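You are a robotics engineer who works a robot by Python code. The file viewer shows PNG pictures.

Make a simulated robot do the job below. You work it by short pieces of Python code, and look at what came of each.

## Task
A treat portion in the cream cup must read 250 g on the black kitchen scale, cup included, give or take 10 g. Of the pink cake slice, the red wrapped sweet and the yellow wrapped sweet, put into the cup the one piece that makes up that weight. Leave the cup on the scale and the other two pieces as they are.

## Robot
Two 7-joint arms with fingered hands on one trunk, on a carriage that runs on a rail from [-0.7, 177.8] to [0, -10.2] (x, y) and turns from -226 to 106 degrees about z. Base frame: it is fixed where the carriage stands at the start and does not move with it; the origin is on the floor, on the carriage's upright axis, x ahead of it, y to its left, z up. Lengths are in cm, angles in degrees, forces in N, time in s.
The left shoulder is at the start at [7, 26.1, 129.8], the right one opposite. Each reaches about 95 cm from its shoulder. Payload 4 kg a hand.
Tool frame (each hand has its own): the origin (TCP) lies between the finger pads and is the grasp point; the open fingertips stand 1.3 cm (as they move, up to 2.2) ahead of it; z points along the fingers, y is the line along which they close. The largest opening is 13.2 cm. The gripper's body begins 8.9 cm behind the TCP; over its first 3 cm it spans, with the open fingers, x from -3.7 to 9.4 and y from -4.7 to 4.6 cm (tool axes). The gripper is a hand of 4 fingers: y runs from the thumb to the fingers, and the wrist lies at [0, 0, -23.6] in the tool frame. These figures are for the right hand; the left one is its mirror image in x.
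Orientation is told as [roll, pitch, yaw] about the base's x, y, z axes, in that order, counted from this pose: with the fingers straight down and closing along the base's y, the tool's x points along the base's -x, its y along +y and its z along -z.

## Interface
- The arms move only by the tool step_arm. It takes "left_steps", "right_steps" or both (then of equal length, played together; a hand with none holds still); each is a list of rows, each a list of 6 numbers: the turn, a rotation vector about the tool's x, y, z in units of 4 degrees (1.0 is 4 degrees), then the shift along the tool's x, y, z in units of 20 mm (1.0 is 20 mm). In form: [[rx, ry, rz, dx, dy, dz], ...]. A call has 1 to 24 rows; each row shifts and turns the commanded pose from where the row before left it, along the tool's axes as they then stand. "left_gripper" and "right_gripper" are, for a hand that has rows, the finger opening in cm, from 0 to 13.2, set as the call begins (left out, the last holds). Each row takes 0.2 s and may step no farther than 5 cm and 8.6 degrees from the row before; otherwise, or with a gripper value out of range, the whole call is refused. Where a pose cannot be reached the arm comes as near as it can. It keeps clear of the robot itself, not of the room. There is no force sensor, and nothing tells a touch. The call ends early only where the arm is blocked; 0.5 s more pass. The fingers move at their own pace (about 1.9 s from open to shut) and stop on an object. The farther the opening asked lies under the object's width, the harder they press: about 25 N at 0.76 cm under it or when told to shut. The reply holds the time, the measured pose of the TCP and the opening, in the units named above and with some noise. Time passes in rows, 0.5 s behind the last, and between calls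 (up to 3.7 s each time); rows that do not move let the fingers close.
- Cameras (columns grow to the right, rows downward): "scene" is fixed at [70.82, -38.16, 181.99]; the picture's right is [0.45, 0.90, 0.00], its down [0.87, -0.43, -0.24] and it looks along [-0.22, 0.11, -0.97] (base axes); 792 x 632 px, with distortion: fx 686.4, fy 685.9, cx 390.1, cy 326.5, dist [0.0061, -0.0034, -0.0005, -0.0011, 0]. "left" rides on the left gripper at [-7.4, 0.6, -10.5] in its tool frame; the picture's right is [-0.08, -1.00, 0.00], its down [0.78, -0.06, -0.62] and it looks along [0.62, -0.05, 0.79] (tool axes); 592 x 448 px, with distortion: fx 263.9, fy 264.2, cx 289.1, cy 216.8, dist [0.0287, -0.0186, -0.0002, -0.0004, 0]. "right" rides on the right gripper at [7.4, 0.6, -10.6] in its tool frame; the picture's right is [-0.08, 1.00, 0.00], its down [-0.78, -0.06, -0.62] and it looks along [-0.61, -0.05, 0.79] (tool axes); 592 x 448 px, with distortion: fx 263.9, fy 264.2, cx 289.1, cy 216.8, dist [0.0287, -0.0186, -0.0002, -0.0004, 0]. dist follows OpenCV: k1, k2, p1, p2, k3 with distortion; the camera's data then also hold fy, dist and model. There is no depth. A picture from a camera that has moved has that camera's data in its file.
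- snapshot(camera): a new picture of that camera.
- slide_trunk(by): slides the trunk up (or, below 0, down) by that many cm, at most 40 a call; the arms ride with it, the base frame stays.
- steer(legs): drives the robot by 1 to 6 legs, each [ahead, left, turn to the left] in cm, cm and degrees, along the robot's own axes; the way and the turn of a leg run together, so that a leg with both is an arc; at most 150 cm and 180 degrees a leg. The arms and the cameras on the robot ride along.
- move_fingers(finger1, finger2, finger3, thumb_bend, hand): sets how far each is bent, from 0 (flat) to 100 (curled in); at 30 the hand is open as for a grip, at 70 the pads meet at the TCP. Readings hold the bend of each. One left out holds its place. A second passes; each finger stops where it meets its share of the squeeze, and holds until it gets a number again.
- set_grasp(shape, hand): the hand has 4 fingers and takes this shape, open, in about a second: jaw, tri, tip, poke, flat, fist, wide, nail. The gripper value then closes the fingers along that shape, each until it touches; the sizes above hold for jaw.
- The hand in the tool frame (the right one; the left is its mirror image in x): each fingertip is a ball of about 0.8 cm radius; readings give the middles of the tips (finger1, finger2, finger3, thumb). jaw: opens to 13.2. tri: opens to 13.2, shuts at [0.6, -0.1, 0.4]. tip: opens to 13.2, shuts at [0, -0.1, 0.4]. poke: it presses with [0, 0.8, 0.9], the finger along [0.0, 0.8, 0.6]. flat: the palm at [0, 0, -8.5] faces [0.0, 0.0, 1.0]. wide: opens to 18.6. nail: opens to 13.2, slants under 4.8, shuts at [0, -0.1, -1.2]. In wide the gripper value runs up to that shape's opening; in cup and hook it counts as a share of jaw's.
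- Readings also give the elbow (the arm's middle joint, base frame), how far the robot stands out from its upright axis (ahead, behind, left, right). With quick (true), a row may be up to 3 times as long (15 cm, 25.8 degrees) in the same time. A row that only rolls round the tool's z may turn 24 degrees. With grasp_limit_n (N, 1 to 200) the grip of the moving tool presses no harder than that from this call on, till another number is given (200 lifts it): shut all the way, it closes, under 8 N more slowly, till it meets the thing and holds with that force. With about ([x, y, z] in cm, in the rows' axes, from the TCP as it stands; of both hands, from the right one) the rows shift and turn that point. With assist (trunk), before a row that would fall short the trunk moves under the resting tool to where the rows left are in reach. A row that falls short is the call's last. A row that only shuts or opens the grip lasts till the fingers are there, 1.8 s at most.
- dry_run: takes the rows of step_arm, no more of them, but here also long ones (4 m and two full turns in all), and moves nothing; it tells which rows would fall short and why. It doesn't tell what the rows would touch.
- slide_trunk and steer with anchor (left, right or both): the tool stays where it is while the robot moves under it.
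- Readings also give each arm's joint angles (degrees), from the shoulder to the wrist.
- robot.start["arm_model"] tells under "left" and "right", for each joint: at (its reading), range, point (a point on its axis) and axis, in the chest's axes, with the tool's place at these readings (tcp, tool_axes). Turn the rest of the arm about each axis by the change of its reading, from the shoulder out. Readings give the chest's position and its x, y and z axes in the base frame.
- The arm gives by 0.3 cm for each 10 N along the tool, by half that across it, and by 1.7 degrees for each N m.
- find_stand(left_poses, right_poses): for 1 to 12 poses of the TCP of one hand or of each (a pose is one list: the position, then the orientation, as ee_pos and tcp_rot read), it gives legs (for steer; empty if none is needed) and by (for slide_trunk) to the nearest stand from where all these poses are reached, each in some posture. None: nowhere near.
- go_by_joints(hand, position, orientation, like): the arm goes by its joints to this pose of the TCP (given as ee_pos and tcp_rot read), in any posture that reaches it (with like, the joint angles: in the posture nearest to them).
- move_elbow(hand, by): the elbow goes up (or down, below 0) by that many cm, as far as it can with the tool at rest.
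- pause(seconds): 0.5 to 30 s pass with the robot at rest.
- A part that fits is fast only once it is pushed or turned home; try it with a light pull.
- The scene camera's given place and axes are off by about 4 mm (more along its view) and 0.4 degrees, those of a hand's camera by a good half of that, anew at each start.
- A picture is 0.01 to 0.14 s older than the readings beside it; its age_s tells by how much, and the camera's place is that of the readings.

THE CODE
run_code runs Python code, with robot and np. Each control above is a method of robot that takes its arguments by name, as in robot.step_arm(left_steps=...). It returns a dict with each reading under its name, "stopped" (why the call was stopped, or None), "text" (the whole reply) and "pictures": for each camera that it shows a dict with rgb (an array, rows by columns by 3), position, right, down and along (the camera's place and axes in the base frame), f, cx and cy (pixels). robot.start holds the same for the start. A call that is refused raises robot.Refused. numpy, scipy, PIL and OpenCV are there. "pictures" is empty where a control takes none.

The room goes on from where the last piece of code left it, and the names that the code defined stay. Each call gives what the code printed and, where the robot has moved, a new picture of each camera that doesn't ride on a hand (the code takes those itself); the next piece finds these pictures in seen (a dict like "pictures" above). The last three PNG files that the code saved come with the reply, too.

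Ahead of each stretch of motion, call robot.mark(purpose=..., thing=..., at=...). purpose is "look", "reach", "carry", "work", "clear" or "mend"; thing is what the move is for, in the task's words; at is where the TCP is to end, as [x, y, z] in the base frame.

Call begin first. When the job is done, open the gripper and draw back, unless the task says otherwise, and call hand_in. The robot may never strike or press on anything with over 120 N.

Request:
begin()

```text
The code runs in /workdir/runs/start0.
time: 0.0
left_ee_pos: [55.71, -3.06, 121.88]
left_tcp_rot: [0.0, -0.1, -0.1]
left_gripper_width: 13.17
left_shape: jaw
left_bend: [30.0, 30.0, 30.0, 30.0]
left_fingertips: [[-2.34, 7.43, 0.45], [-0.02, 7.35, 0.43], [2.38, 7.49, 0.54], [-0.09, -7.61, 0.31]]
left_joint angles: [106.7, 6.3, -91.1, 66.3, -75.1, 97.3, -29.2]
left_elbow: [42.69, 26.99, 140.64]
right_ee_pos: [38.17, -40.94, 121.77]
right_tcp_rot: [0.0, 0.0, -0.3]
right_gripper_width: 13.21
right_shape: jaw
right_bend: [30.0, 30.0, 30.0, 30.0]
right_fingertips: [[2.32, 7.42, 0.48], [0.0, 7.39, 0.45], [-2.37, 7.38, 0.47], [-0.01, -7.52, 0.4]]
right_joint angles: [-1.8, 115.1, 10.9, 115.9, -63.7, 86.6, 118.1]
right_elbow: [10.8, -59.44, 146.11]
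trunk travel left (down, up): [-77.5, 16.5]
robot x, y, heading: [0.21, 0.03, -0.1]
stands out: [66.2, 21.9, 198.9, 67.8]
chest position: [-0.03, 0.12, 129.77]
chest axes: [[1.0, 0.0, 0.0], [0.0, 1.0, 0.0], [0.0, 0.0, 1.0]]
at 0 s; pictures: scene
```

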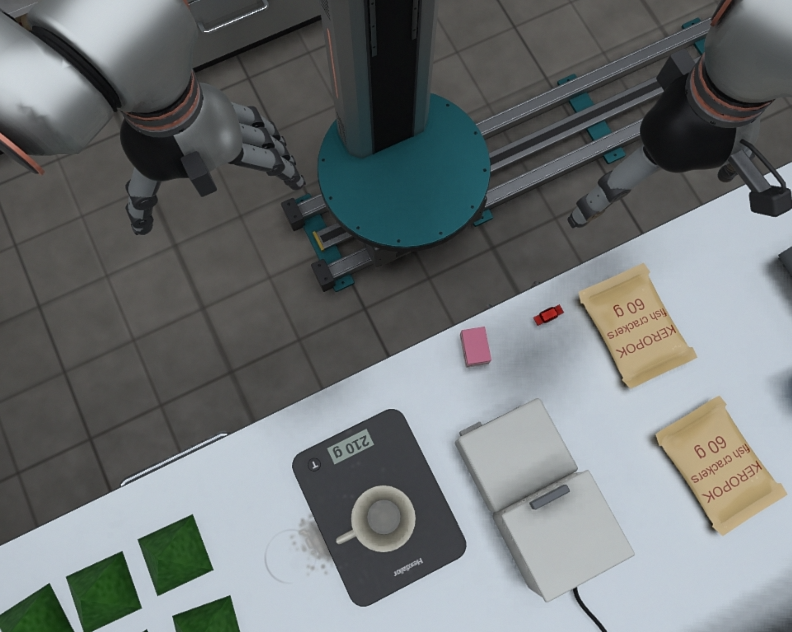

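```python
from PIL import Image
import cv2, json
print(robot.start.keys())
for k,v in robot.start.items():
    if k not in('pictures','text'): print(k, v)
pics={}
for c in ['scene','left','right']:
    r=robot.snapshot(camera=c)
    p=r['pictures'][c]
    pics[c]=p
    print(c,{k:v for k,v in p.items() if k!='rgb'})
    im=Image.fromarray(p['rgb'])
    im=im.resize((im.width*2,im.height*2),Image.LANCZOS)
    im.save(f'{c}0.png')
```

```text
dict_keys(['stopped', 'text', 'time', 'left_ee_pos', 'left_tcp_rot', 'left_gripper_width', 'left_shape', 'left_bend', 'left_fingertips', 'left_joint angles', 'left_elbow', 'right_ee_pos', 'right_tcp_rot', 'right_gripper_width', 'right_shape', 'right_bend', 'right_fingertips', 'right_joint angles', 'right_elbow', 'trunk travel left (down, up)', 'robot x, y, heading', 'stands out', 'chest position', 'chest axes', 'pictures', 'arm_model'])
stopped None
time 0.0
left_ee_pos [55.71, -3.06, 121.88]
left_tcp_rot [0.0, -0.1, -0.1]
left_gripper_width 13.17
left_shape jaw
left_bend [30.0, 30.0, 30.0, 30.0]
left_fingertips [[-2.34, 7.43, 0.45], [-0.02, 7.35, 0.43], [2.38, 7.49, 0.54], [-0.09, -7.61, 0.31]]
left_joint angles [106.7, 6.3, -91.1, 66.3, -75.1, 97.3, -29.2]
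left_elbow [42.69, 26.99, 140.64]
right_ee_pos [38.17, -40.94, 121.77]
right_tcp_rot [0.0, 0.0, -0.3]
right_gripper_width 13.21
right_shape jaw
right_bend [30.0, 30.0, 30.0, 30.0]
right_fingertips [[2.32, 7.42, 0.48], [0.0, 7.39, 0.45], [-2.37, 7.38, 0.47], [-0.01, -7.52, 0.4]]
right_joint angles [-1.8, 115.1, 10.9, 115.9, -63.7, 86.6, 118.1]
right_elbow [10.8, -59.44, 146.11]
trunk travel left (down, up) [-77.5, 16.5]
robot x, y, heading [0.21, 0.03, -0.1]
stands out [66.2, 21.9, 198.9, 67.8]
chest position [-0.03, 0.12, 129.77]
chest axes [[1.0, 0.0, 0.0], [0.0, 1.0, 0.0], [0.0, 0.0, 1.0]]
arm_model {'left': {'at': [106.71, 6.29, -91.09, 66.32, -75.07, 97.27, -29.16], 'range': [[-66.0, 170.0], [-23.0, 147.0], [-147.0, 147.0], [2.0, 144.0], [-164.0, 164.0], [-115.0, 115.0], [-172.0, 172.0]], 'point': [[7.0, 18.79, 0.0], [7.0, 26.1, 0.0], [17.64, 27.32, 3.2], [42.82, 27.07, 10.69], [50.52, 19.48, 12.84], [55.73, -3.14, 15.68], [55.74, -3.14, 10.18]], 'axis': [[0.0, -1.0, 0.0], [-0.2875, 0.0, 0.9578], [-0.952, -0.1096, -0.2858], [0.2855, 0.0189, -0.9582], [-0.4835, 0.8661, -0.1269], [0.8731, 0.4875, 0.0008], [-0.0009, -0.0001, 1.0]], 'slides': [False, False, False, False, False, False, False], 'tcp': [55.75, -3.14, -7.95], 'tool_axes': [[-1.0, -0.0002, -0.0009], [-0.0002, 1.0, 0.0001], [0.0009, 0.0001, -1.0]]}, 'right': {'at': [-1.8, 115.11, 10.93, 115.89, -63.68, 86.55, 118.09], 'range': [[-66.0, 170.0], [-23.0, 147.0], [-147.0, 147.0], [2.0, 144.0], [-164.0, 164.0], [-115.0, 115.0], [-172.0, 172.0]], 'point': [[7.0, -18.8, 0.0], [7.0, -26.11, 0.0], [7.15, -36.23, 4.74], [10.59, -59.59, 16.24], [21.3, -57.09, 17.01], [38.08, -40.86, 15.69], [38.09, -40.86, 10.19]], 'axis': [[0.0, -1.0, 0.0], [-0.9995, 0.0, 0.0314], [0.0133, -0.9055, 0.424], [-0.1615, 0.4166, 0.8946], [0.882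, 0.4677, -0.0585], [-0.4685, 0.8835, -0.0004], [0.0016, 0.0004, -1.0]], 'slides': [False, False, False, False, False, False, False], 'tcp': [38.12, -40.85, -7.94], 'tool_axes': [[-1.0, 0.0027, -0.0016], [0.0027, 1.0, 0.0004], [0.0016, 0.0004, -1.0]]}}
scene {'position': array([ 70.82, -38.16, 181.99]), 'right': array([0.445 , 0.8955, 0.    ]), 'down': array([ 0.869 , -0.4318, -0.2417]), 'along': array([-0.2164,  0.1076, -0.9704]), 'f': 686.4, 'cx': 390.1, 'cy': 326.5, 'fy': 685.9, 'dist': array([ 0.0061, -0.0034, -0.0005, -0.0011,  0.    ]), 'model': 'radial', 'age_s': 0.081}
left {'position': array([ 63.23,  -2.65, 132.5 ]), 'right': array([ 7.880e-02, -9.969e-01, -2.000e-04]), 'down': array([-0.7859, -0.0622,  0.6152]), 'along': array([-0.6132, -0.0484, -0.7884]), 'f': 263.9, 'cx': 289.1, 'cy': 216.8, 'fy': 264.2, 'dist': array([ 0.0287, -0.0186, -0.0002, -0.0004,  0.    ]), 'model': 'radial', 'age_s': 0.029}
right {'position': array([ 30.61, -40.32, 132.52]), 'right': array([0.0802, 0.9968, 0.0024]), 'down': array([ 0.7828, -0.0645,  0.6189]), 'along': array([ 0.6171, -0.0478, -0.7855]), 'f': 263.9, 'cx': 289.1, 'cy': 216.8, 'fy': 264.2, 'dist': array([ 0.0287, -0.0186, -0.0002, -0.0004,  0.    ]), 'model': 'radial', 'age_s': 0.047}
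at 0 s; pictures: scene0.png, left0.png, right0.png
```

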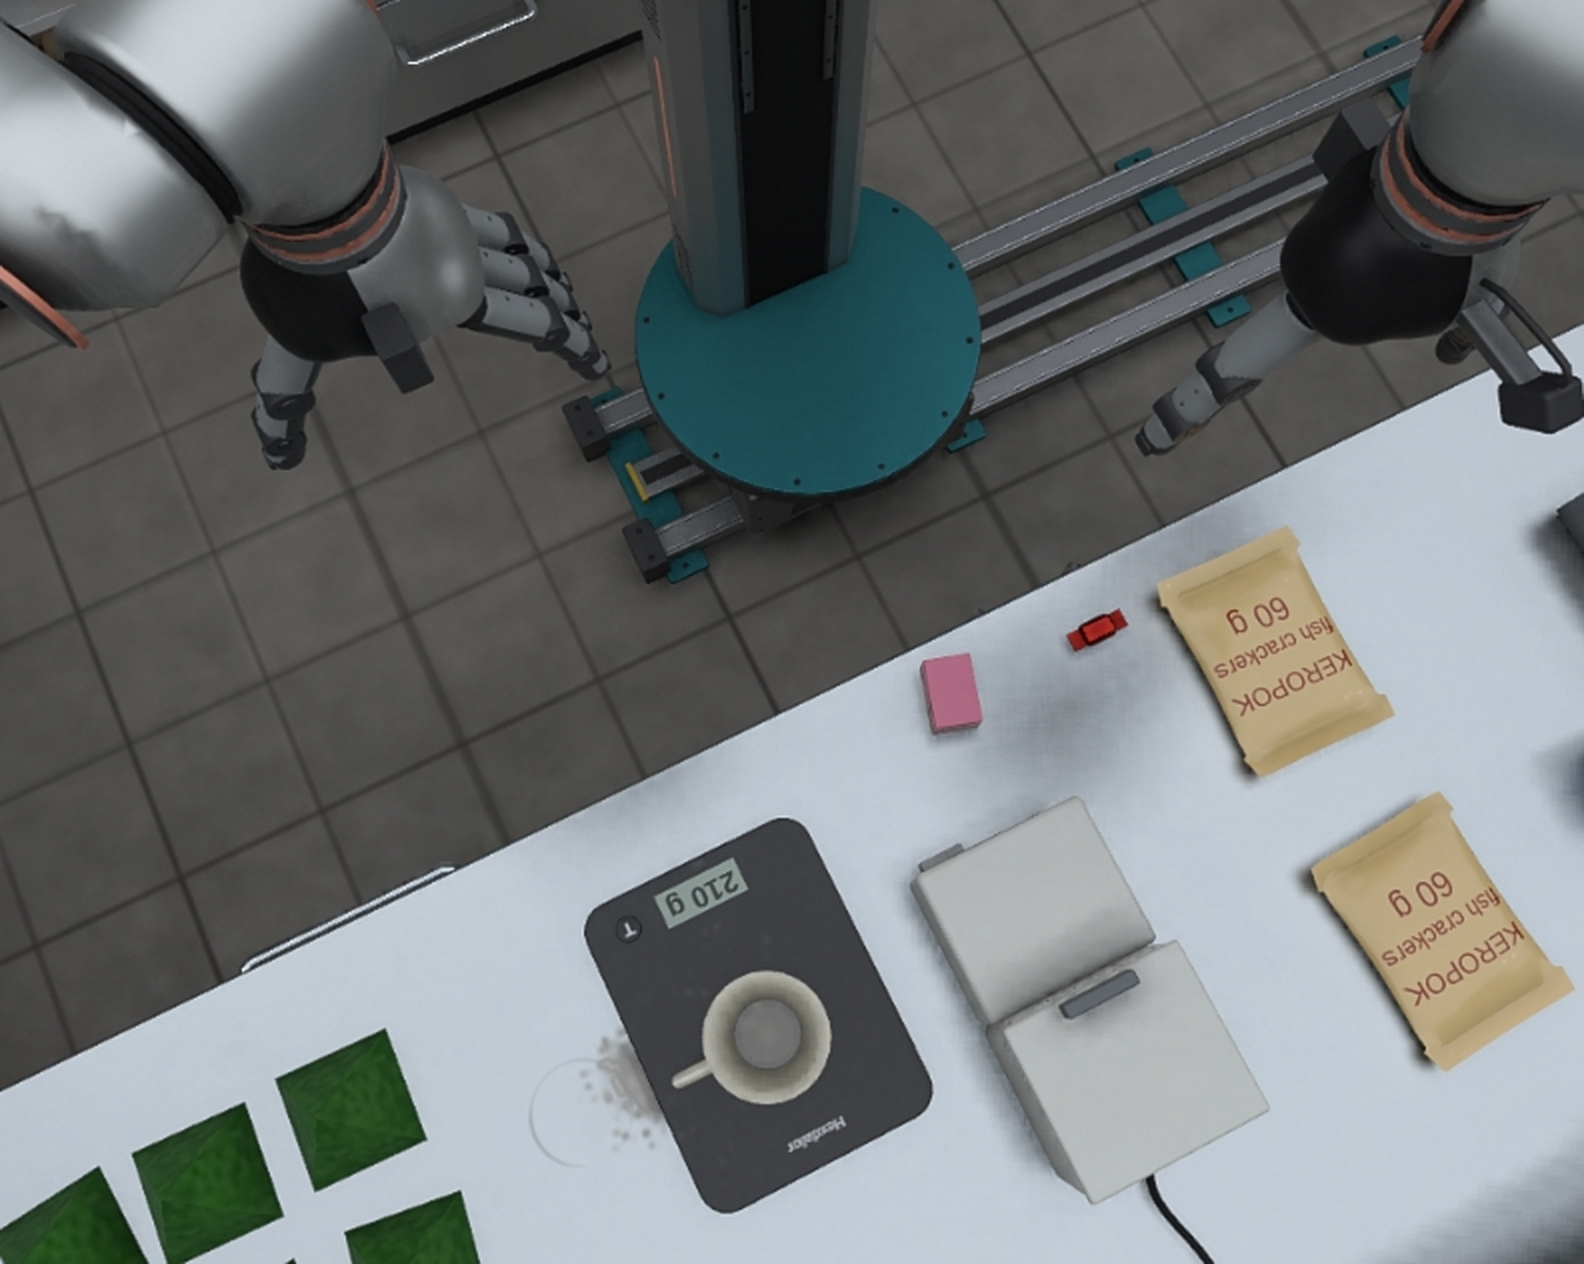

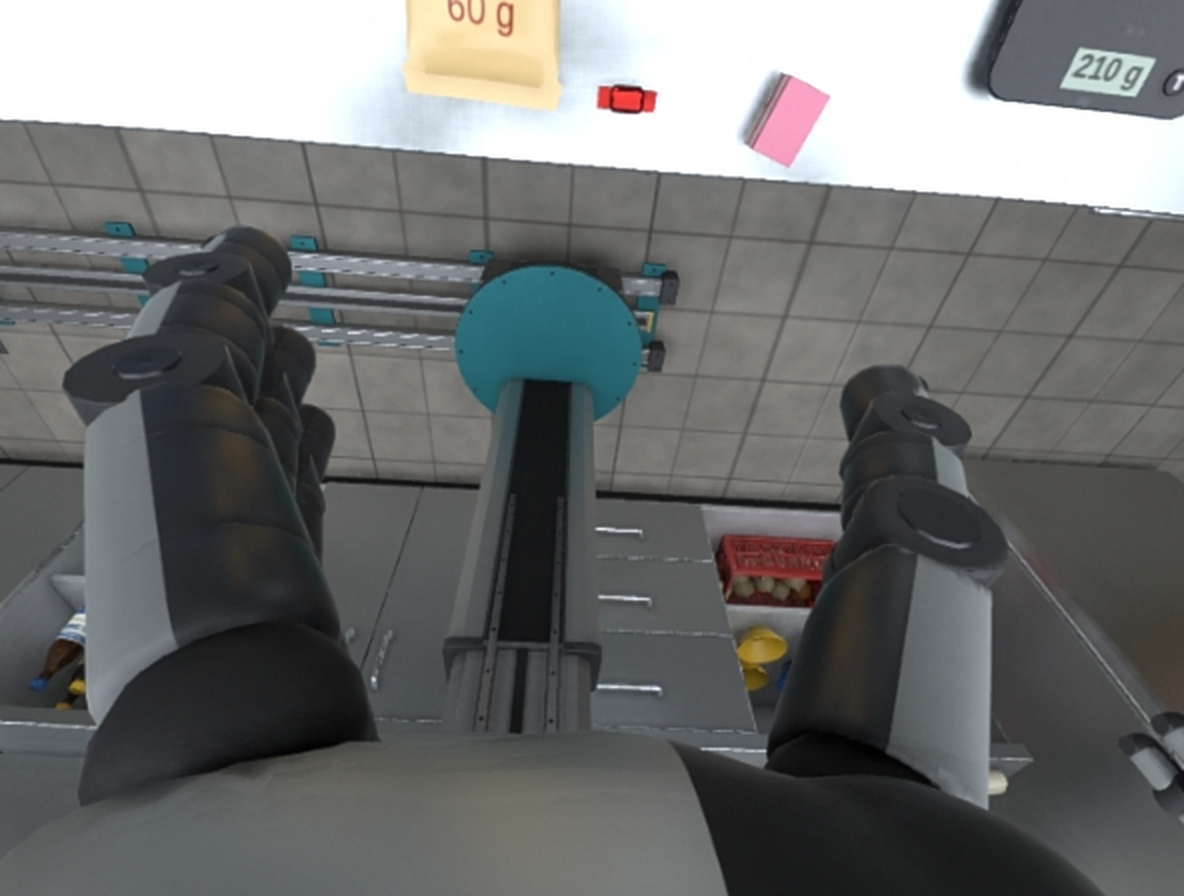

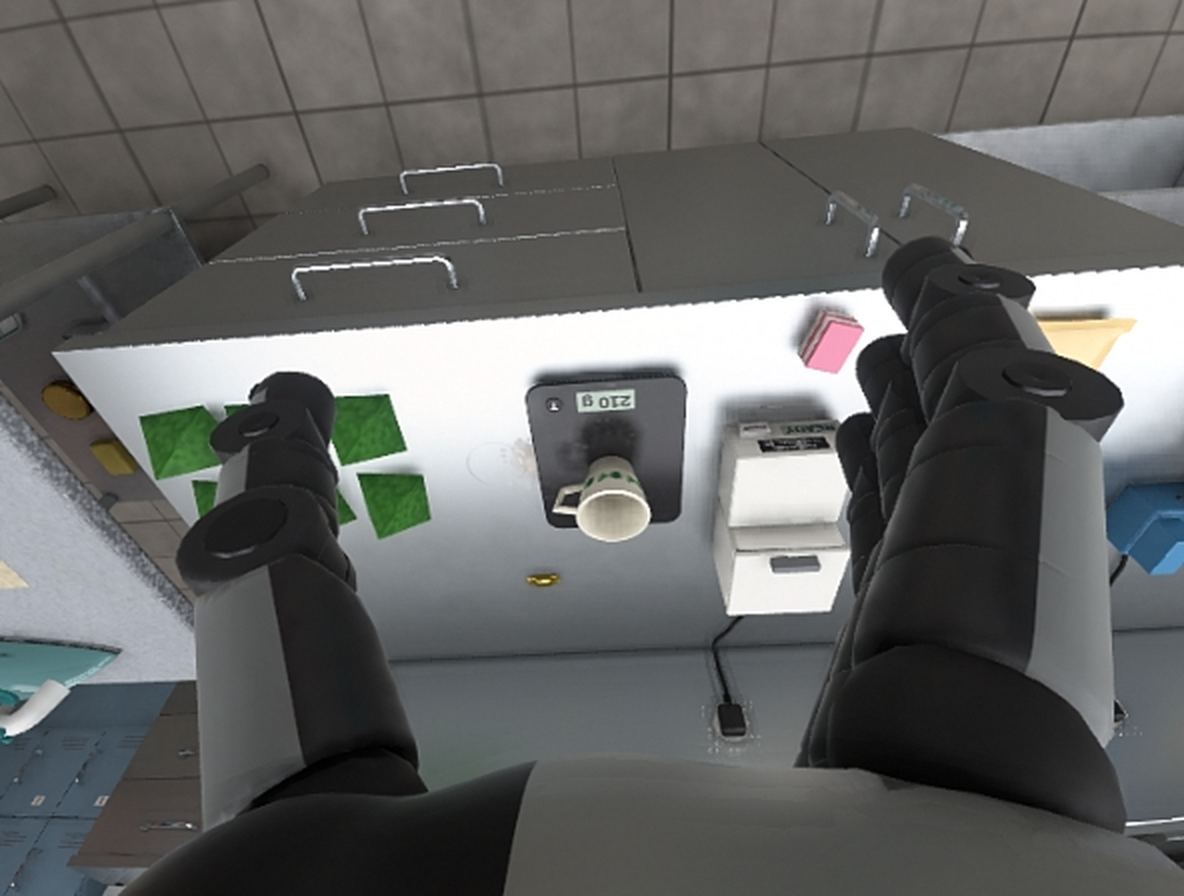

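```python
def crop(p,box,s,name):
    im=Image.fromarray(p['rgb']).crop(box)
    im=im.resize((im.width*s,im.height*s),Image.BICUBIC)
    im.save(name)
crop(pics['scene'],(440,290,580,390),10,'a.png')
crop(pics['left'],(280,10,440,100),9,'b.png')
crop(pics['right'],(240,130,450,310),7,'c.png')
```

```text
at 0 s; pictures: a.png, b.png, c.png
```

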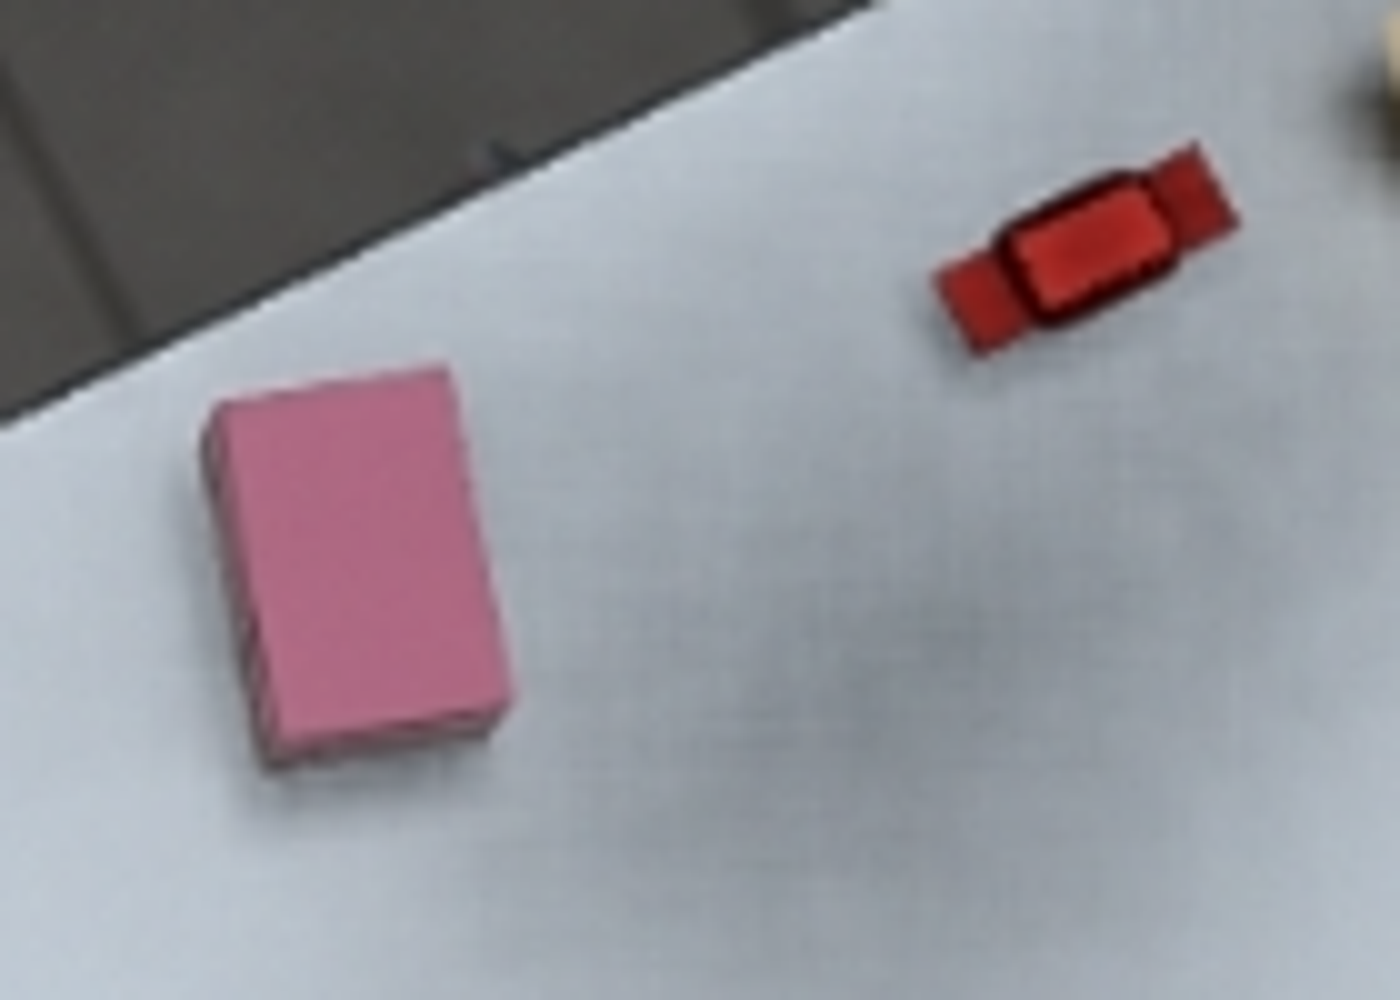

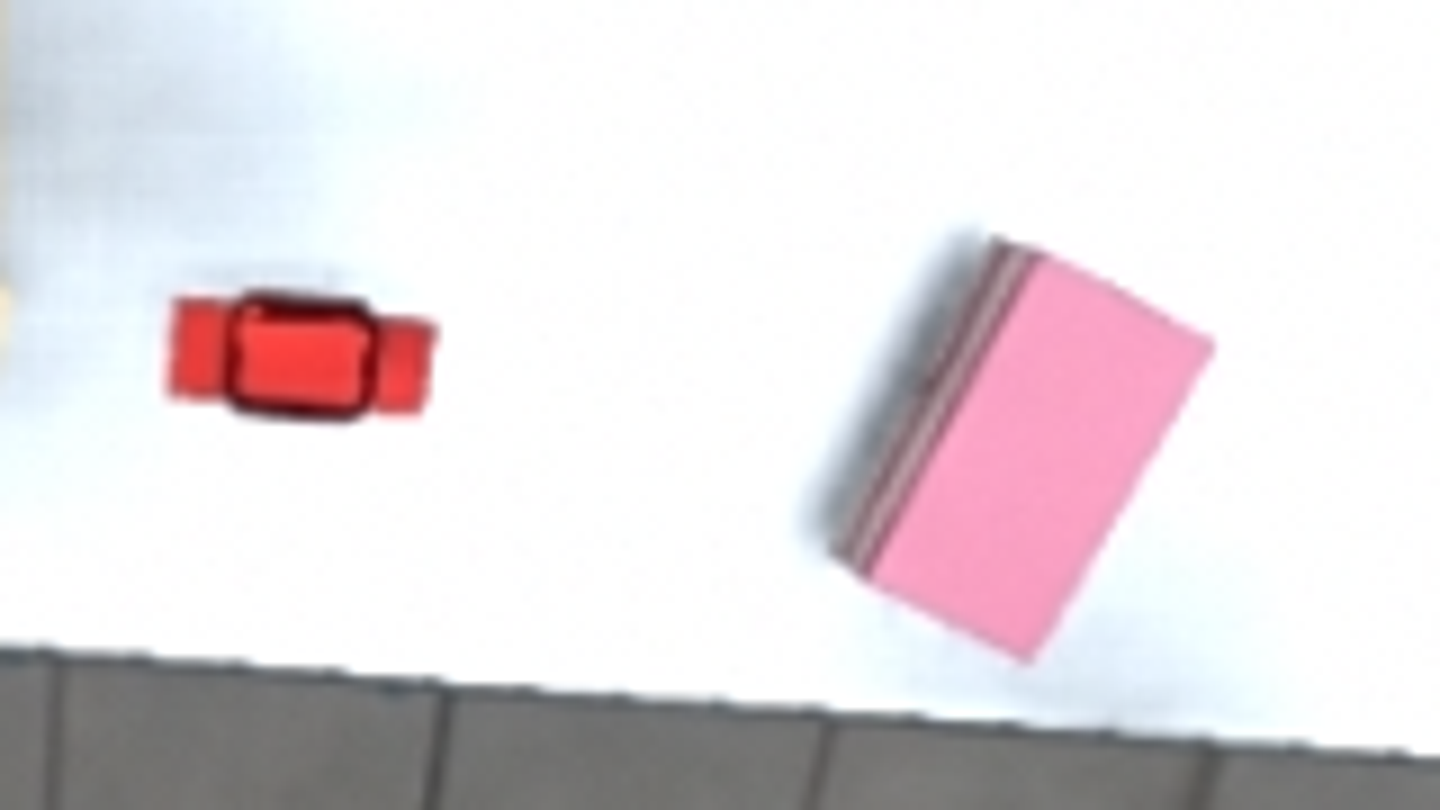

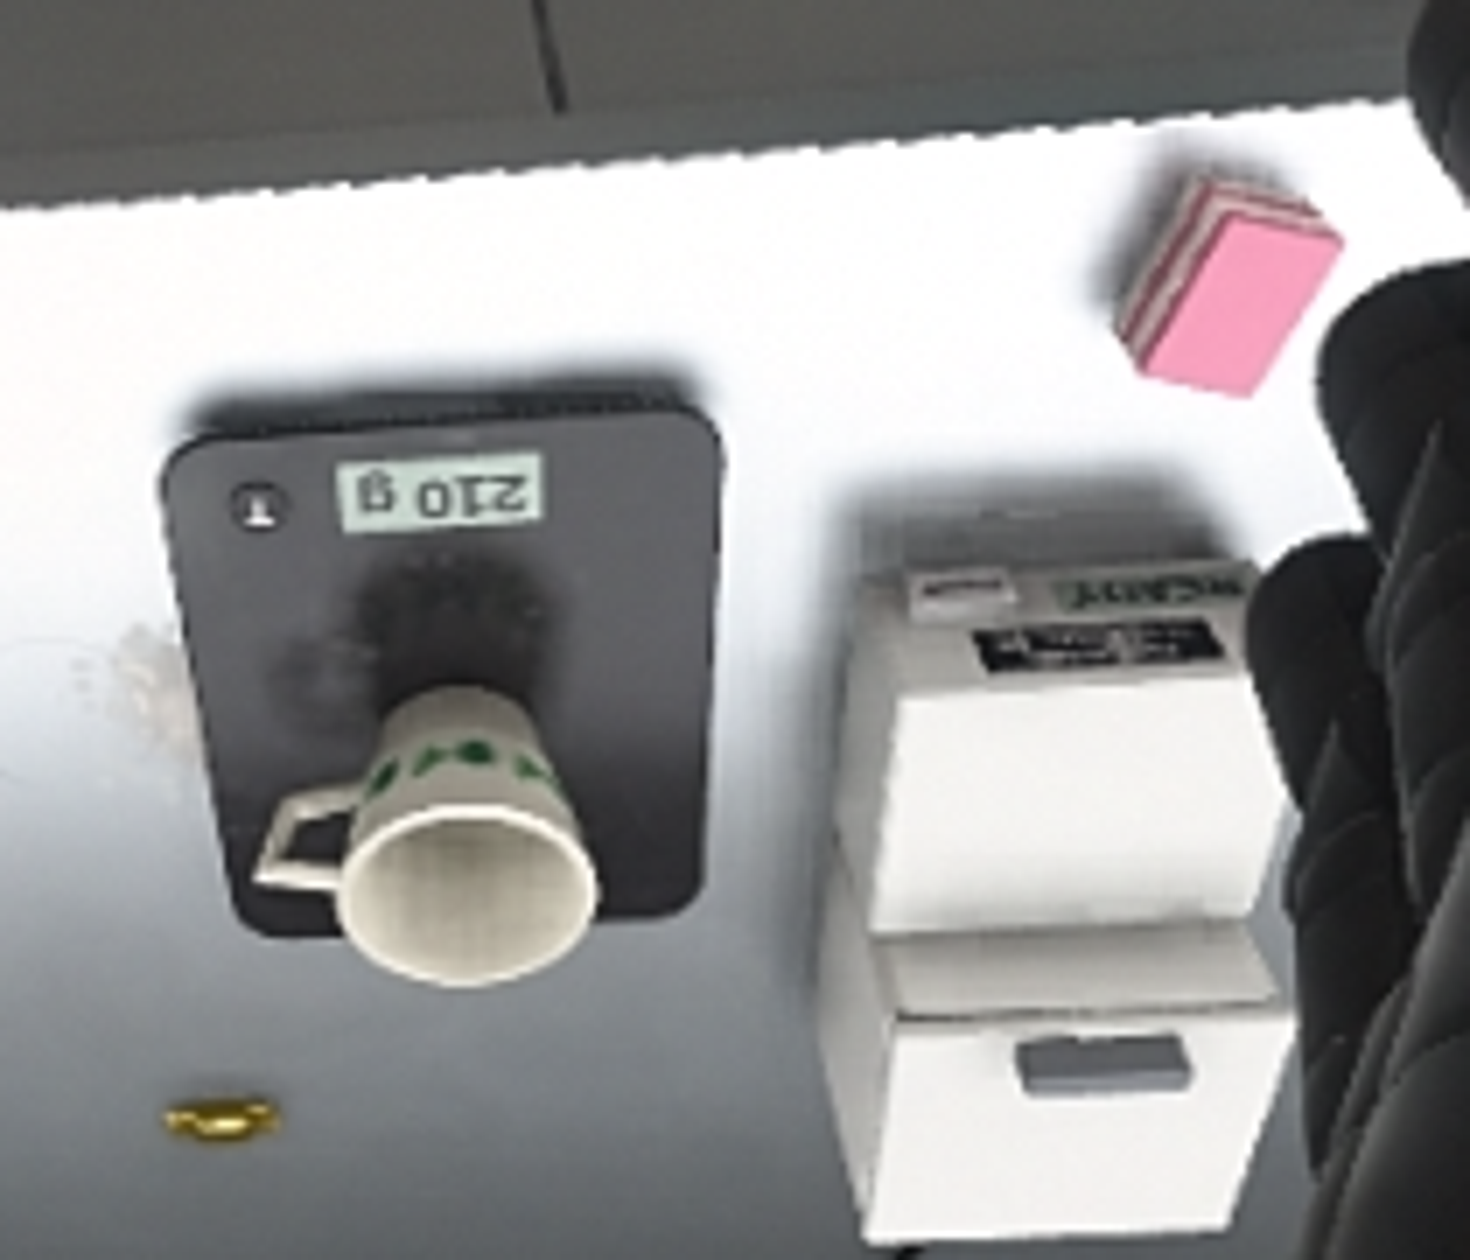

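```python
def K(p): return np.array([[p['f'],0,p['cx']],[0,p['fy'],p['cy']],[0,0,1]])
def ray(p,uv):
    n=cv2.undistortPoints(np.array([[uv]],float),K(p),np.array(p['dist'],float))[0,0]
    d=n[0]*p['right']+n[1]*p['down']+p['along']
    return np.array(p['position']),d/np.linalg.norm(d)
def proj(p,X):
    X=np.atleast_2d(X)-p['position']
    c=np.stack([X@p['right'],X@p['down'],X@p['along']],1)
    uv,_=cv2.projectPoints(c,np.zeros(3),np.zeros(3),K(p),np.array(p['dist'],float))
    return uv[:,0]
def tri(obs):
    A=np.zeros((3,3));b=np.zeros(3);rs=[]
    for p,uv in obs:
        o,d=ray(p,uv);M=np.eye(3)-np.outer(d,d);A+=M;b+=M@o;rs.append((o,M))
    X=np.linalg.solve(A,b)
    return X,[round(float(np.linalg.norm(M@(X-o))),2) for o,M in rs]
def onz(p,uv,z):
    o,d=ray(p,uv);return o+d*(z-o[2])/d[2]
def cp(o,s,xy): return (o[0]+xy[0]/s-.5,o[1]+xy[1]/s-.5)
S,L,R=pics['scene'],pics['left'],pics['right']
np.set_printoptions(precision=2,suppress=True)
s_=dict(A=(218,405),B=(447,365),C=(515,700),D=(283,745))
l_=dict(C=(1045,250),D=(1217,343),A=(1030,665),B=(872,580))
r_=dict(A=(1230,212),B=(1345,238),C=(1250,400),D=(1142,372))
cor={}
for k in 'ABCD':
    o=[(S,cp((440,290),10,s_[k])),(L,cp((280,10),9,l_[k])),(R,cp((240,130),7,r_[k]))]
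    X,e=tri(o);cor[k]=X
    print(k,X,e,tri(o[1:]),tri(o[:2]))
for a,b in ['AB','BC','CD','DA']: print(a,b,np.linalg.norm(cor[a]-cor[b]),cor[b]-cor[a])
# red sweet
print('red',tri([(S,cp((440,290),10,(1087,248))),(L,cp((280,10),9,(302,355)))]))
# bottom corners
print('Abot',tri([(S,cp((440,290),10,(200,440))),(R,cp((240,130),7,(1197,172)))]))
print('Dbot',tri([(S,cp((440,290),10,(265,775))),(R,cp((240,130),7,(1112,330)))]))
print('Cbot',tri([(S,cp((440,290),10,(492,738))),(L,cp((280,10),9,(992,235)))]))
crop(pics['scene'],(280,395,480,615),6,'a.png')
crop(pics['right'],(265,215,340,280),16,'b.png')
```

```text
A [ 54.92 -19.03  87.65] [0.23, 0.71, 0.5] (array([ 55.03, -19.08,  87.49]), [0.6, 0.6]) (array([ 55.27, -19.11,  88.57]), [0.39, 0.39])
B [ 55.91 -15.91  87.77] [0.28, 0.8, 0.54] (array([ 56.06, -15.97,  87.57]), [0.66, 0.66]) (array([ 56.3 , -16.03,  88.89]), [0.45, 0.45])
C [ 60.64 -17.33  87.95] [0.28, 0.7, 0.44] (array([ 60.83, -17.35,  87.74]), [0.56, 0.56]) (array([ 60.89, -17.4 ,  88.89]), [0.41, 0.41])
D [ 59.66 -20.46  87.72] [0.2, 0.7, 0.52] (array([ 59.8 , -20.48,  87.56]), [0.61, 0.61]) (array([ 59.95, -20.53,  88.61]), [0.37, 0.37])
A B 3.277076824710072 [1.   3.12 0.12]
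B C 4.931497559033044 [ 4.72 -1.41  0.18]
C D 3.288893972795393 [-0.97 -3.13 -0.23]
D A 4.954137277785391 [-4.74  1.43 -0.07]
red (array([58.52, -6.52, 87.03]), [0.41, 0.41])
Abot (array([ 54.59, -18.77,  84.99]), [0.07, 0.07])
Dbot (array([ 59.38, -20.24,  85.03]), [0.08, 0.08])
Cbot (array([ 60.91, -17.37,  86.27]), [0.39, 0.39])
at 0 s; pictures: a.png, b.png
```

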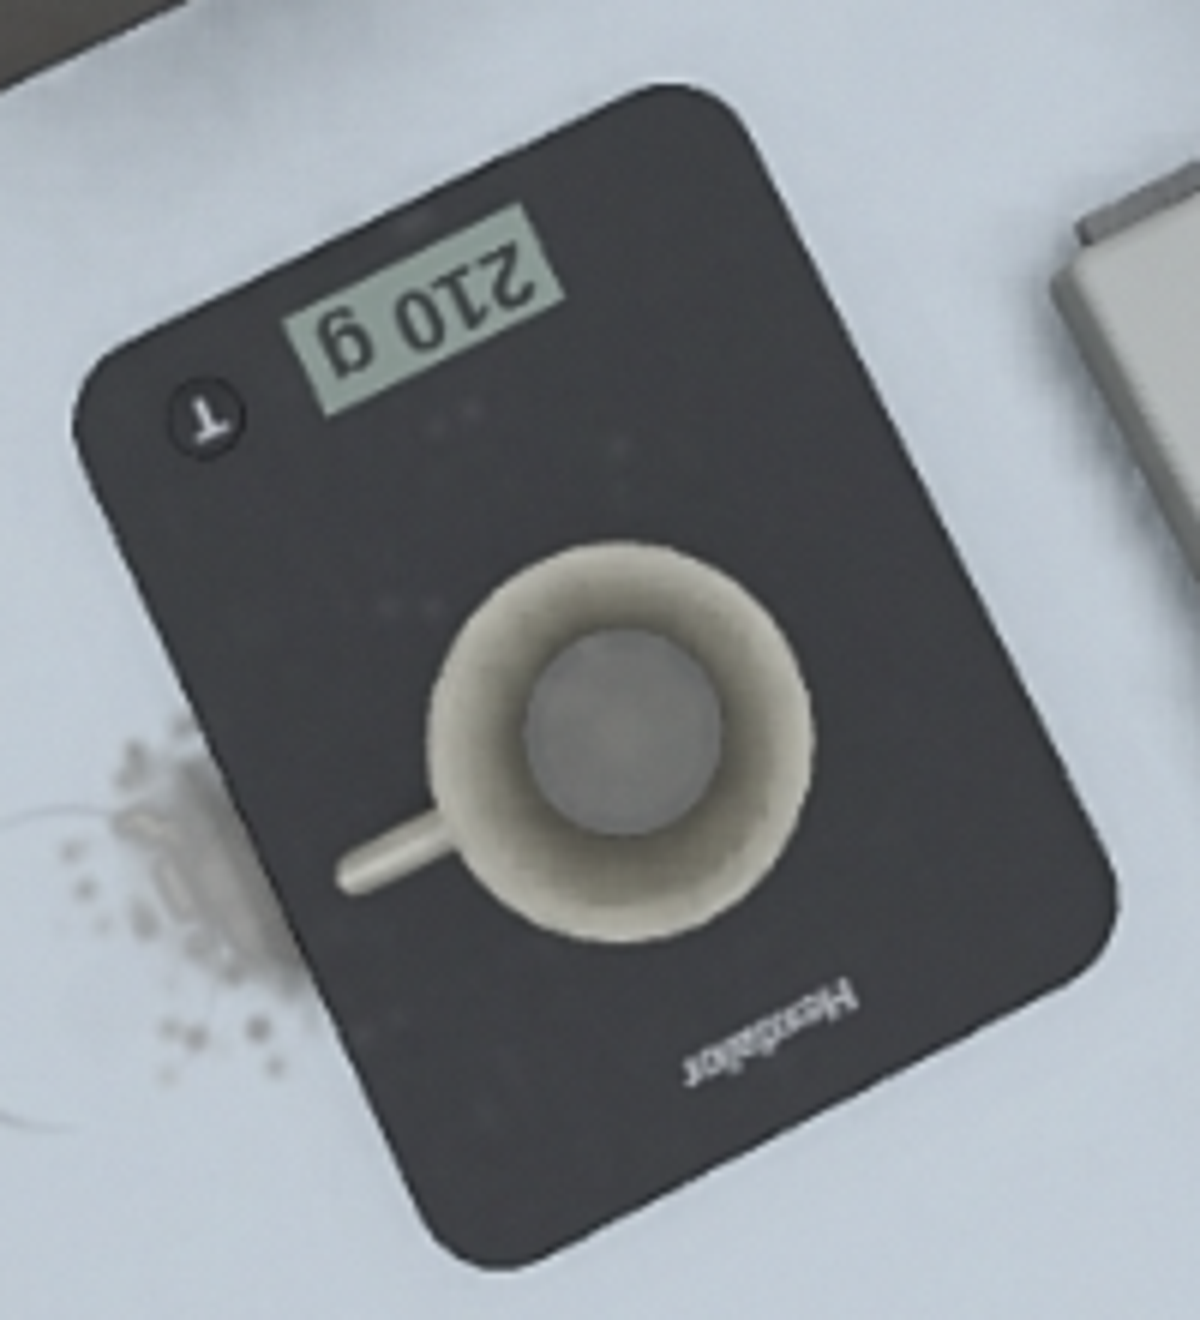

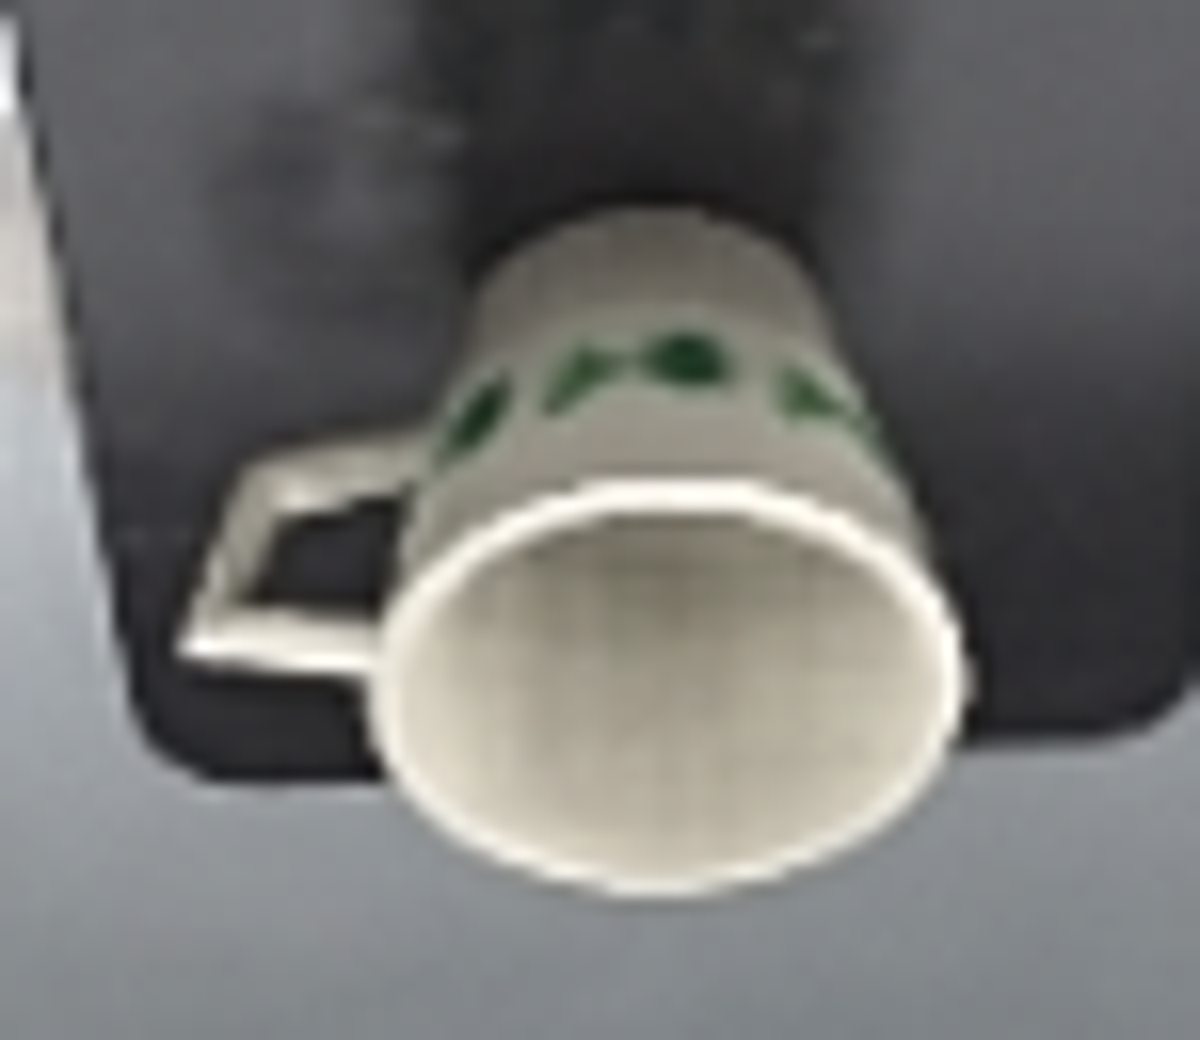

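```python
from scipy.optimize import least_squares
rs=[cp((280,395),6,q) for q in [(622,541),(815,742),(620,944),(427,742),(760,603),(757,885),(483,882),(485,600)]]
rr=[cp((265,215),16,q) for q in [(670,477),(968,680),(655,900),(367,700),(850,537),(500,530),(480,845),(860,830)]]
def res(x):
    return [np.linalg.norm(onz(p,u,x[2])[:2]-x[:2])-x[3] for p,us in ((S,rs),(R,rr)) for u in us]
f=least_squares(res,[74,-40,96,4]);print('rim',f.x,np.round(f.fun,2))
# scale display corners
ds=[(282,318),(520,203),(566,298),(328,418)]
dr=[(335,462),(542,452),(546,524),(343,535)]
for a,b in zip(ds,dr): print('disp',tri([(S,cp((280,395),6,a)),(R,cp((240,130),7,b))]))
for z in (87,87.5,88):
    pts=[onz(S,cp((280,395),6,q),z) for q in [(625,628),(722,732),(624,836),(526,732)]]
    print('bottom',z,np.mean(pts,0),np.linalg.norm(pts[0]-pts[2]),np.linalg.norm(pts[1]-pts[3]))
    print(' outer base near',onz(R,cp((265,215),16,(650,205)),z))
# printer
print('printer front top low y',tri([(S,(460,439)),(R,cp((240,130),7,(900,695)))]))
print('printer back top', tri([(S,(546.5,600)),(R,cp((240,130),7,(862,1243)))]))
print('printer mid top', tri([(S,(499,512)),(R,cp((240,130),7,(897,1018)))]))
print(onz(S,(538.5,398.5),97),onz(S,(634,554),101))
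print('yellow',onz(R,cp((240,130),7,(222,1120)),86))
for uv in [(300,400),(500,304),(700,208)]: print('edge',onz(S,uv,85.3))
```

```text
rim [ 72.65 -40.01  93.64   3.97] [ 0.03  0.01  0.06  0.07 -0.01  0.02  0.03  0.04  0.12  0.1   0.11 -0.02
 -0.17 -0.12 -0.18 -0.11]
disp (array([ 61.  , -43.01,  86.65]), [0.01, 0.01])
disp (array([ 61.08, -36.94,  86.76]), [0.05, 0.05])
disp (array([ 63.51, -36.92,  87.03]), [0.09, 0.09])
disp (array([ 63.52, -43.  ,  86.88]), [0.01, 0.01])
bottom 87 [ 72.65 -40.03  87.  ] 4.459678447807475 4.356782199044501
 outer base near [ 69.69 -39.71  87.  ]
bottom 87.5 [ 72.64 -40.02  87.5 ] 4.436203984980816 4.3338493524340915
 outer base near [ 69.26 -39.72  87.5 ]
bottom 88 [ 72.63 -40.01  88.  ] 4.412729522154157 4.310916505823695
 outer base near [ 68.83 -39.73  88.  ]
printer front top low y (array([ 68.24, -26.57,  90.42]), [0.01, 0.01])
printer back top (array([ 89.7 , -26.8 ,  95.05]), [0.02, 0.02])
printer mid top (array([ 78.34, -26.75,  94.4 ]), [0.16, 0.16])
[ 68.36 -16.31  97.  ] [ 88.56 -16.36 101.  ]
yellow [ 93.07 -50.36  86.  ]
edge [ 53.19 -43.61  85.3 ]
edge [ 53.38 -11.52  85.3 ]
edge [53.6 22.9 85.3]
at 0 s; pictures: none, as the robot has not moved
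```

```python
from scipy.spatial.transform import Rotation as Rot, Slerp
from scipy.interpolate import CubicSpline
R0=np.diag([-1.,1,-1])
def RM(rpy): return Rot.from_euler('xyz',rpy,degrees=True).as_matrix()@R0
def bez(P,t):
    P=[np.array(p,float) for p in P]
    while len(P)>1: P=[(1-t)*a+t*b for a,b in zip(P[:-1],P[1:])]
    return P[0]
def path(P,rpy0,rpy1,n,ease=True):
    ts=np.linspace(0,1,400);pts=np.array([bez(P,t) for t in ts])
    s=np.r_[0,np.cumsum(np.linalg.norm(np.diff(pts,axis=0),axis=1))];s/=max(s[-1],1e-9)
    u=np.linspace(0,1,n+1)
    if ease: u=0.75*(3*u**2-2*u**3)+0.25*u
    sl=Slerp([0,1],Rot.from_matrix([RM(rpy0),RM(rpy1)]))
    return [(bez(P,np.interp(a,s,ts)),sl(min(1,a)).as_matrix()) for a in u]
def rows(poses):
    out=[]
    for (p0,A),(p1,B) in zip(poses[:-1],poses[1:]):
        rv=Rot.from_matrix(A.T@B).as_rotvec(degrees=True)/4
        out.append([float(v) for v in np.r_[rv,A.T@(p1-p0)/2]])
    return out
p0=np.array([38.15,-40.88,121.8]);r0=[0,0,-0.2]
hover=np.array([57.3,-18.7,94.5]);yaw=-17.2
P1=path([p0,[47,-33,106],[55.5,-22.5,97],hover],r0,[0,0,yaw],14)
for p,_ in P1: print(p)
print(robot.dry_run(right_steps=rows(P1))['text'])
g=np.array([57.7,-18.2,87.3]);cup=np.array([72.65,-40.0,94.0])
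rest=[P1[0],P1[7],P1[10],P1[-1],(g,RM([0,0,yaw])),(g+[1,-1,7],RM([0,0,yaw])),(cup+[-6,9,6],RM([0,0,yaw])),(cup+[0,0,5],RM([0,0,yaw])),(cup,RM([0,0,yaw]))]
d=robot.dry_run(right_steps=rows(rest));print(d)
```

```text
[ 38.15 -40.88 121.8 ]
[ 38.67 -40.41 120.87]
[ 39.56 -39.6  119.33]
[ 40.76 -38.47 117.3 ]
[ 42.23 -37.04 114.91]
[ 43.92 -35.35 112.29]
[ 45.75 -33.44 109.55]
[ 47.67 -31.35 106.82]
[ 49.6  -29.16 104.18]
[ 51.48 -26.93 101.72]
[ 53.22 -24.76  99.53]
[ 54.74 -22.73  97.66]
[ 55.97 -20.97  96.17]
[ 56.84 -19.57  95.11]
[ 57.3 -18.7  94.5]
right hand would fall short: row 11, 12, 13, 14 (row 11: joint 1, 2 at its end (1 is at the shoulder); short by 0.7 cm and 0.0 degrees; another posture of the arm reaches the last pose; with assist the robot looks for a place from which the rows are in reach)
right fingertips at the last pose, as now bent (base frame): [[57.3, -10.9, 94.1], [59.5, -11.6, 94.1], [61.7, -12.2, 94.1], [55.1, -25.8, 94.1]]
{'stopped': None, 'text': 'right hand would fall short: row 3, 4, 5, 6, 7, 8 (row 3: joint 1, 2 at its end (1 is at the shoulder); short by 6.3 cm and 3.0 degrees; another posture of the arm reaches the last pose; with assist the robot looks for a place from which the rows are in reach)\nright fingertips at the last pose, as now bent (base frame): [[72.6, -32.2, 93.6], [74.8, -32.8, 93.6], [77.0, -33.5, 93.6], [70.4, -47.1, 93.7]]', 'right hand would fall short': 'row 3, 4, 5, 6, 7, 8 (row 3: joint 1, 2 at its end (1 is at the shoulder); short by 6.3 cm and 3.0 degrees; another posture of the arm reaches the last pose; with assist the robot looks for a place from which the rows are in reach)', 'right fingertips at the last pose, as now bent (base frame)': [[72.6, -32.2, 93.6], [74.8, -32.8, 93.6], [77.0, -33.5, 93.6], [70.4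, -47.1, 93.7]], 'pictures': {}}
at 0 s; pictures: scene
```

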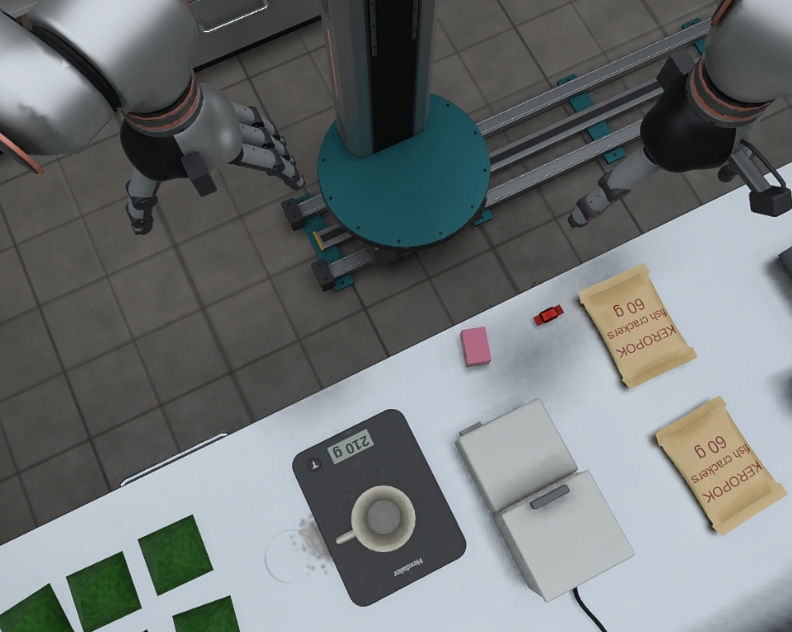

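```python
AM=robot.start['arm_model']
def fk(q,side='right',chest=np.array([-0.03,0.05,129.77])):
    m=AM[side];Rr=np.eye(3);t=np.zeros(3);pts=[]
    for i in range(7):
        a=np.array(m['axis'][i]);a/=np.linalg.norm(a);c=np.array(m['point'][i])
        pts.append(Rr@c+t+chest)
        Ri=Rot.from_rotvec(a*np.radians(q[i]-m['at'][i])).as_matrix()
        t=t+Rr@(c-Ri@c);Rr=Rr@Ri
    return Rr@np.array(m['tcp'])+t+chest,Rr@np.array(m['tool_axes']).T,np.array(pts)
lim=np.array(AM['right']['range'])
def ik(p,A,q0,w=0.01,qref=None):
    qref=q0 if qref is None else qref
    def r(q):
        x,B,_=fk(q)
        return np.r_[x-p,Rot.from_matrix(B@A.T).as_rotvec()*30,w*(q-qref)]
    s=least_squares(r,np.clip(q0,lim[:,0]+1.1,lim[:,1]-1.1),bounds=(lim[:,0]+1,lim[:,1]-1))
    return s.x,np.linalg.norm(s.fun[:6])
q0=np.array(AM['right']['at'])
for name,p in [('hover',hover),('grasp',g),('over',cup+[0,0,5]),('cup',cup)]:
    for seed in ([60,40,-60,60,-60,70,100],[80,20,-90,60,-60,70,100],[45,30,-30,60,-60,70,100],[70,50,-80,60,-60,70,100]):
        q,e=ik(p,RM([0,0,yaw]),np.array(seed,float),0.001)
        print(name,np.round(q),round(e,2),fk(q)[2][3])
tests={
 'down first':[p0,[39,-40,100],[50,-28,96],hover],
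 'down more':[p0,[36,-42,92],[48,-30,96],hover],
}
for k,P in tests.items():
    PP=path(P,r0,[0,0,yaw],16)
    print(k,robot.dry_run(right_steps=rows(PP+rest[4:]))['text'])
print(robot.find_stand(right_poses=[list(map(float,np.r_[p,0,0,yaw])) for p in (hover,g,cup,cup+[0,0,5])]))
```

```text
hover [  72.   36.  -81.   84. -104.   87.  155.] 0.0 [ 37.6  -45.36 120.45]
hover [  88.   35. -106.   84.  -89.   73.  157.] 0.0 [ 39.27 -44.79 127.97]
hover [  60.   33.  -61.   85. -116.   98.  151.] 0.0 [ 36.04 -44.05 114.64]
hover [ 81.  36. -95.  84. -96.  79. 156.] 0.0 [ 38.57 -45.35 124.6 ]
grasp [  67.   33.  -83.   78. -108.   81.  153.] 0.0 [ 37.4  -43.76 117.2 ]
grasp [  82.   31. -108.   78.  -92.   67.  155.] 0.0 [ 39.87 -42.89 124.17]
grasp [  55.   31.  -63.   79. -120.   91.  148.] 0.0 [ 35.18 -42.71 111.76]
grasp [ 75.  33. -97.  78. -99.  73. 154.] 0.0 [ 38.8  -43.59 121.01]
over [ 83.  33. -86.  33. -94.  85. 108.] 0.0 [ 39.78 -43.53 125.74]
over [  88.   32. -106.   33.  -76.   80.  107.] 0.0 [ 40.03 -43.42 127.92]
over [  77.   32.  -66.   34. -110.   90.  107.] 0.0 [ 39.59 -43.28 123.68]
over [ 86.  33. -98.  33. -83.  82. 107.] 0.0 [ 39.92 -43.5  127.08]
cup [ 79.  31. -86.  29. -93.  80. 105.] 0.0 [ 40.01 -42.31 123.3 ]
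cup [  83.   30. -106.   29.  -76.   76.  105.] 0.0 [ 40.34 -42.24 125.06]
cup [  74.   30.  -67.   29. -109.   85.  105.] 0.0 [ 39.72 -42.14 121.61]
cup [ 82.  30. -99.  29. -82.  77. 105.] 0.0 [ 40.21 -42.29 124.39]
down first right hand would fall short: row 13, 14, 15, 16, 17, 18, 19, 20, 21 (row 13: joint 1, 2 at its end (1 is at the shoulder); short by 2.0 cm and 1.0 degrees; another posture of the arm reaches the last pose; with assist the robot looks for a place from which the rows are in reach)
right fingertips at the last pose, as now bent (base frame): [[72.6, -32.2, 93.6], [74.8, -32.8, 93.6], [77.0, -33.5, 93.6], [70.5, -47.1, 93.7]]
down more right hand would fall short: row 13, 14, 15, 16, 17, 18, 19, 20, 21 (row 13: joint 1, 2 at its end (1 is at the shoulder); short by 2.0 cm and 1.0 degrees; another posture of the arm reaches the last pose; with assist the robot looks for a place from which the rows are in reach)
right fingertips at the last pose, as now bent (base frame): [[72.6, -32.2, 93.6], [74.8, -32.9, 93.6], [77.0, -33.5, 93.6], [70.4, -47.1, 93.6]]
{'stopped': None, 'text': 'legs: [[0.0, 0.0, 30.0]]\nby: -10.0', 'legs': [[0.0, 0.0, 30.0]], 'by': -10.0, 'pictures': {}}
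at 0 s; pictures: scene
```

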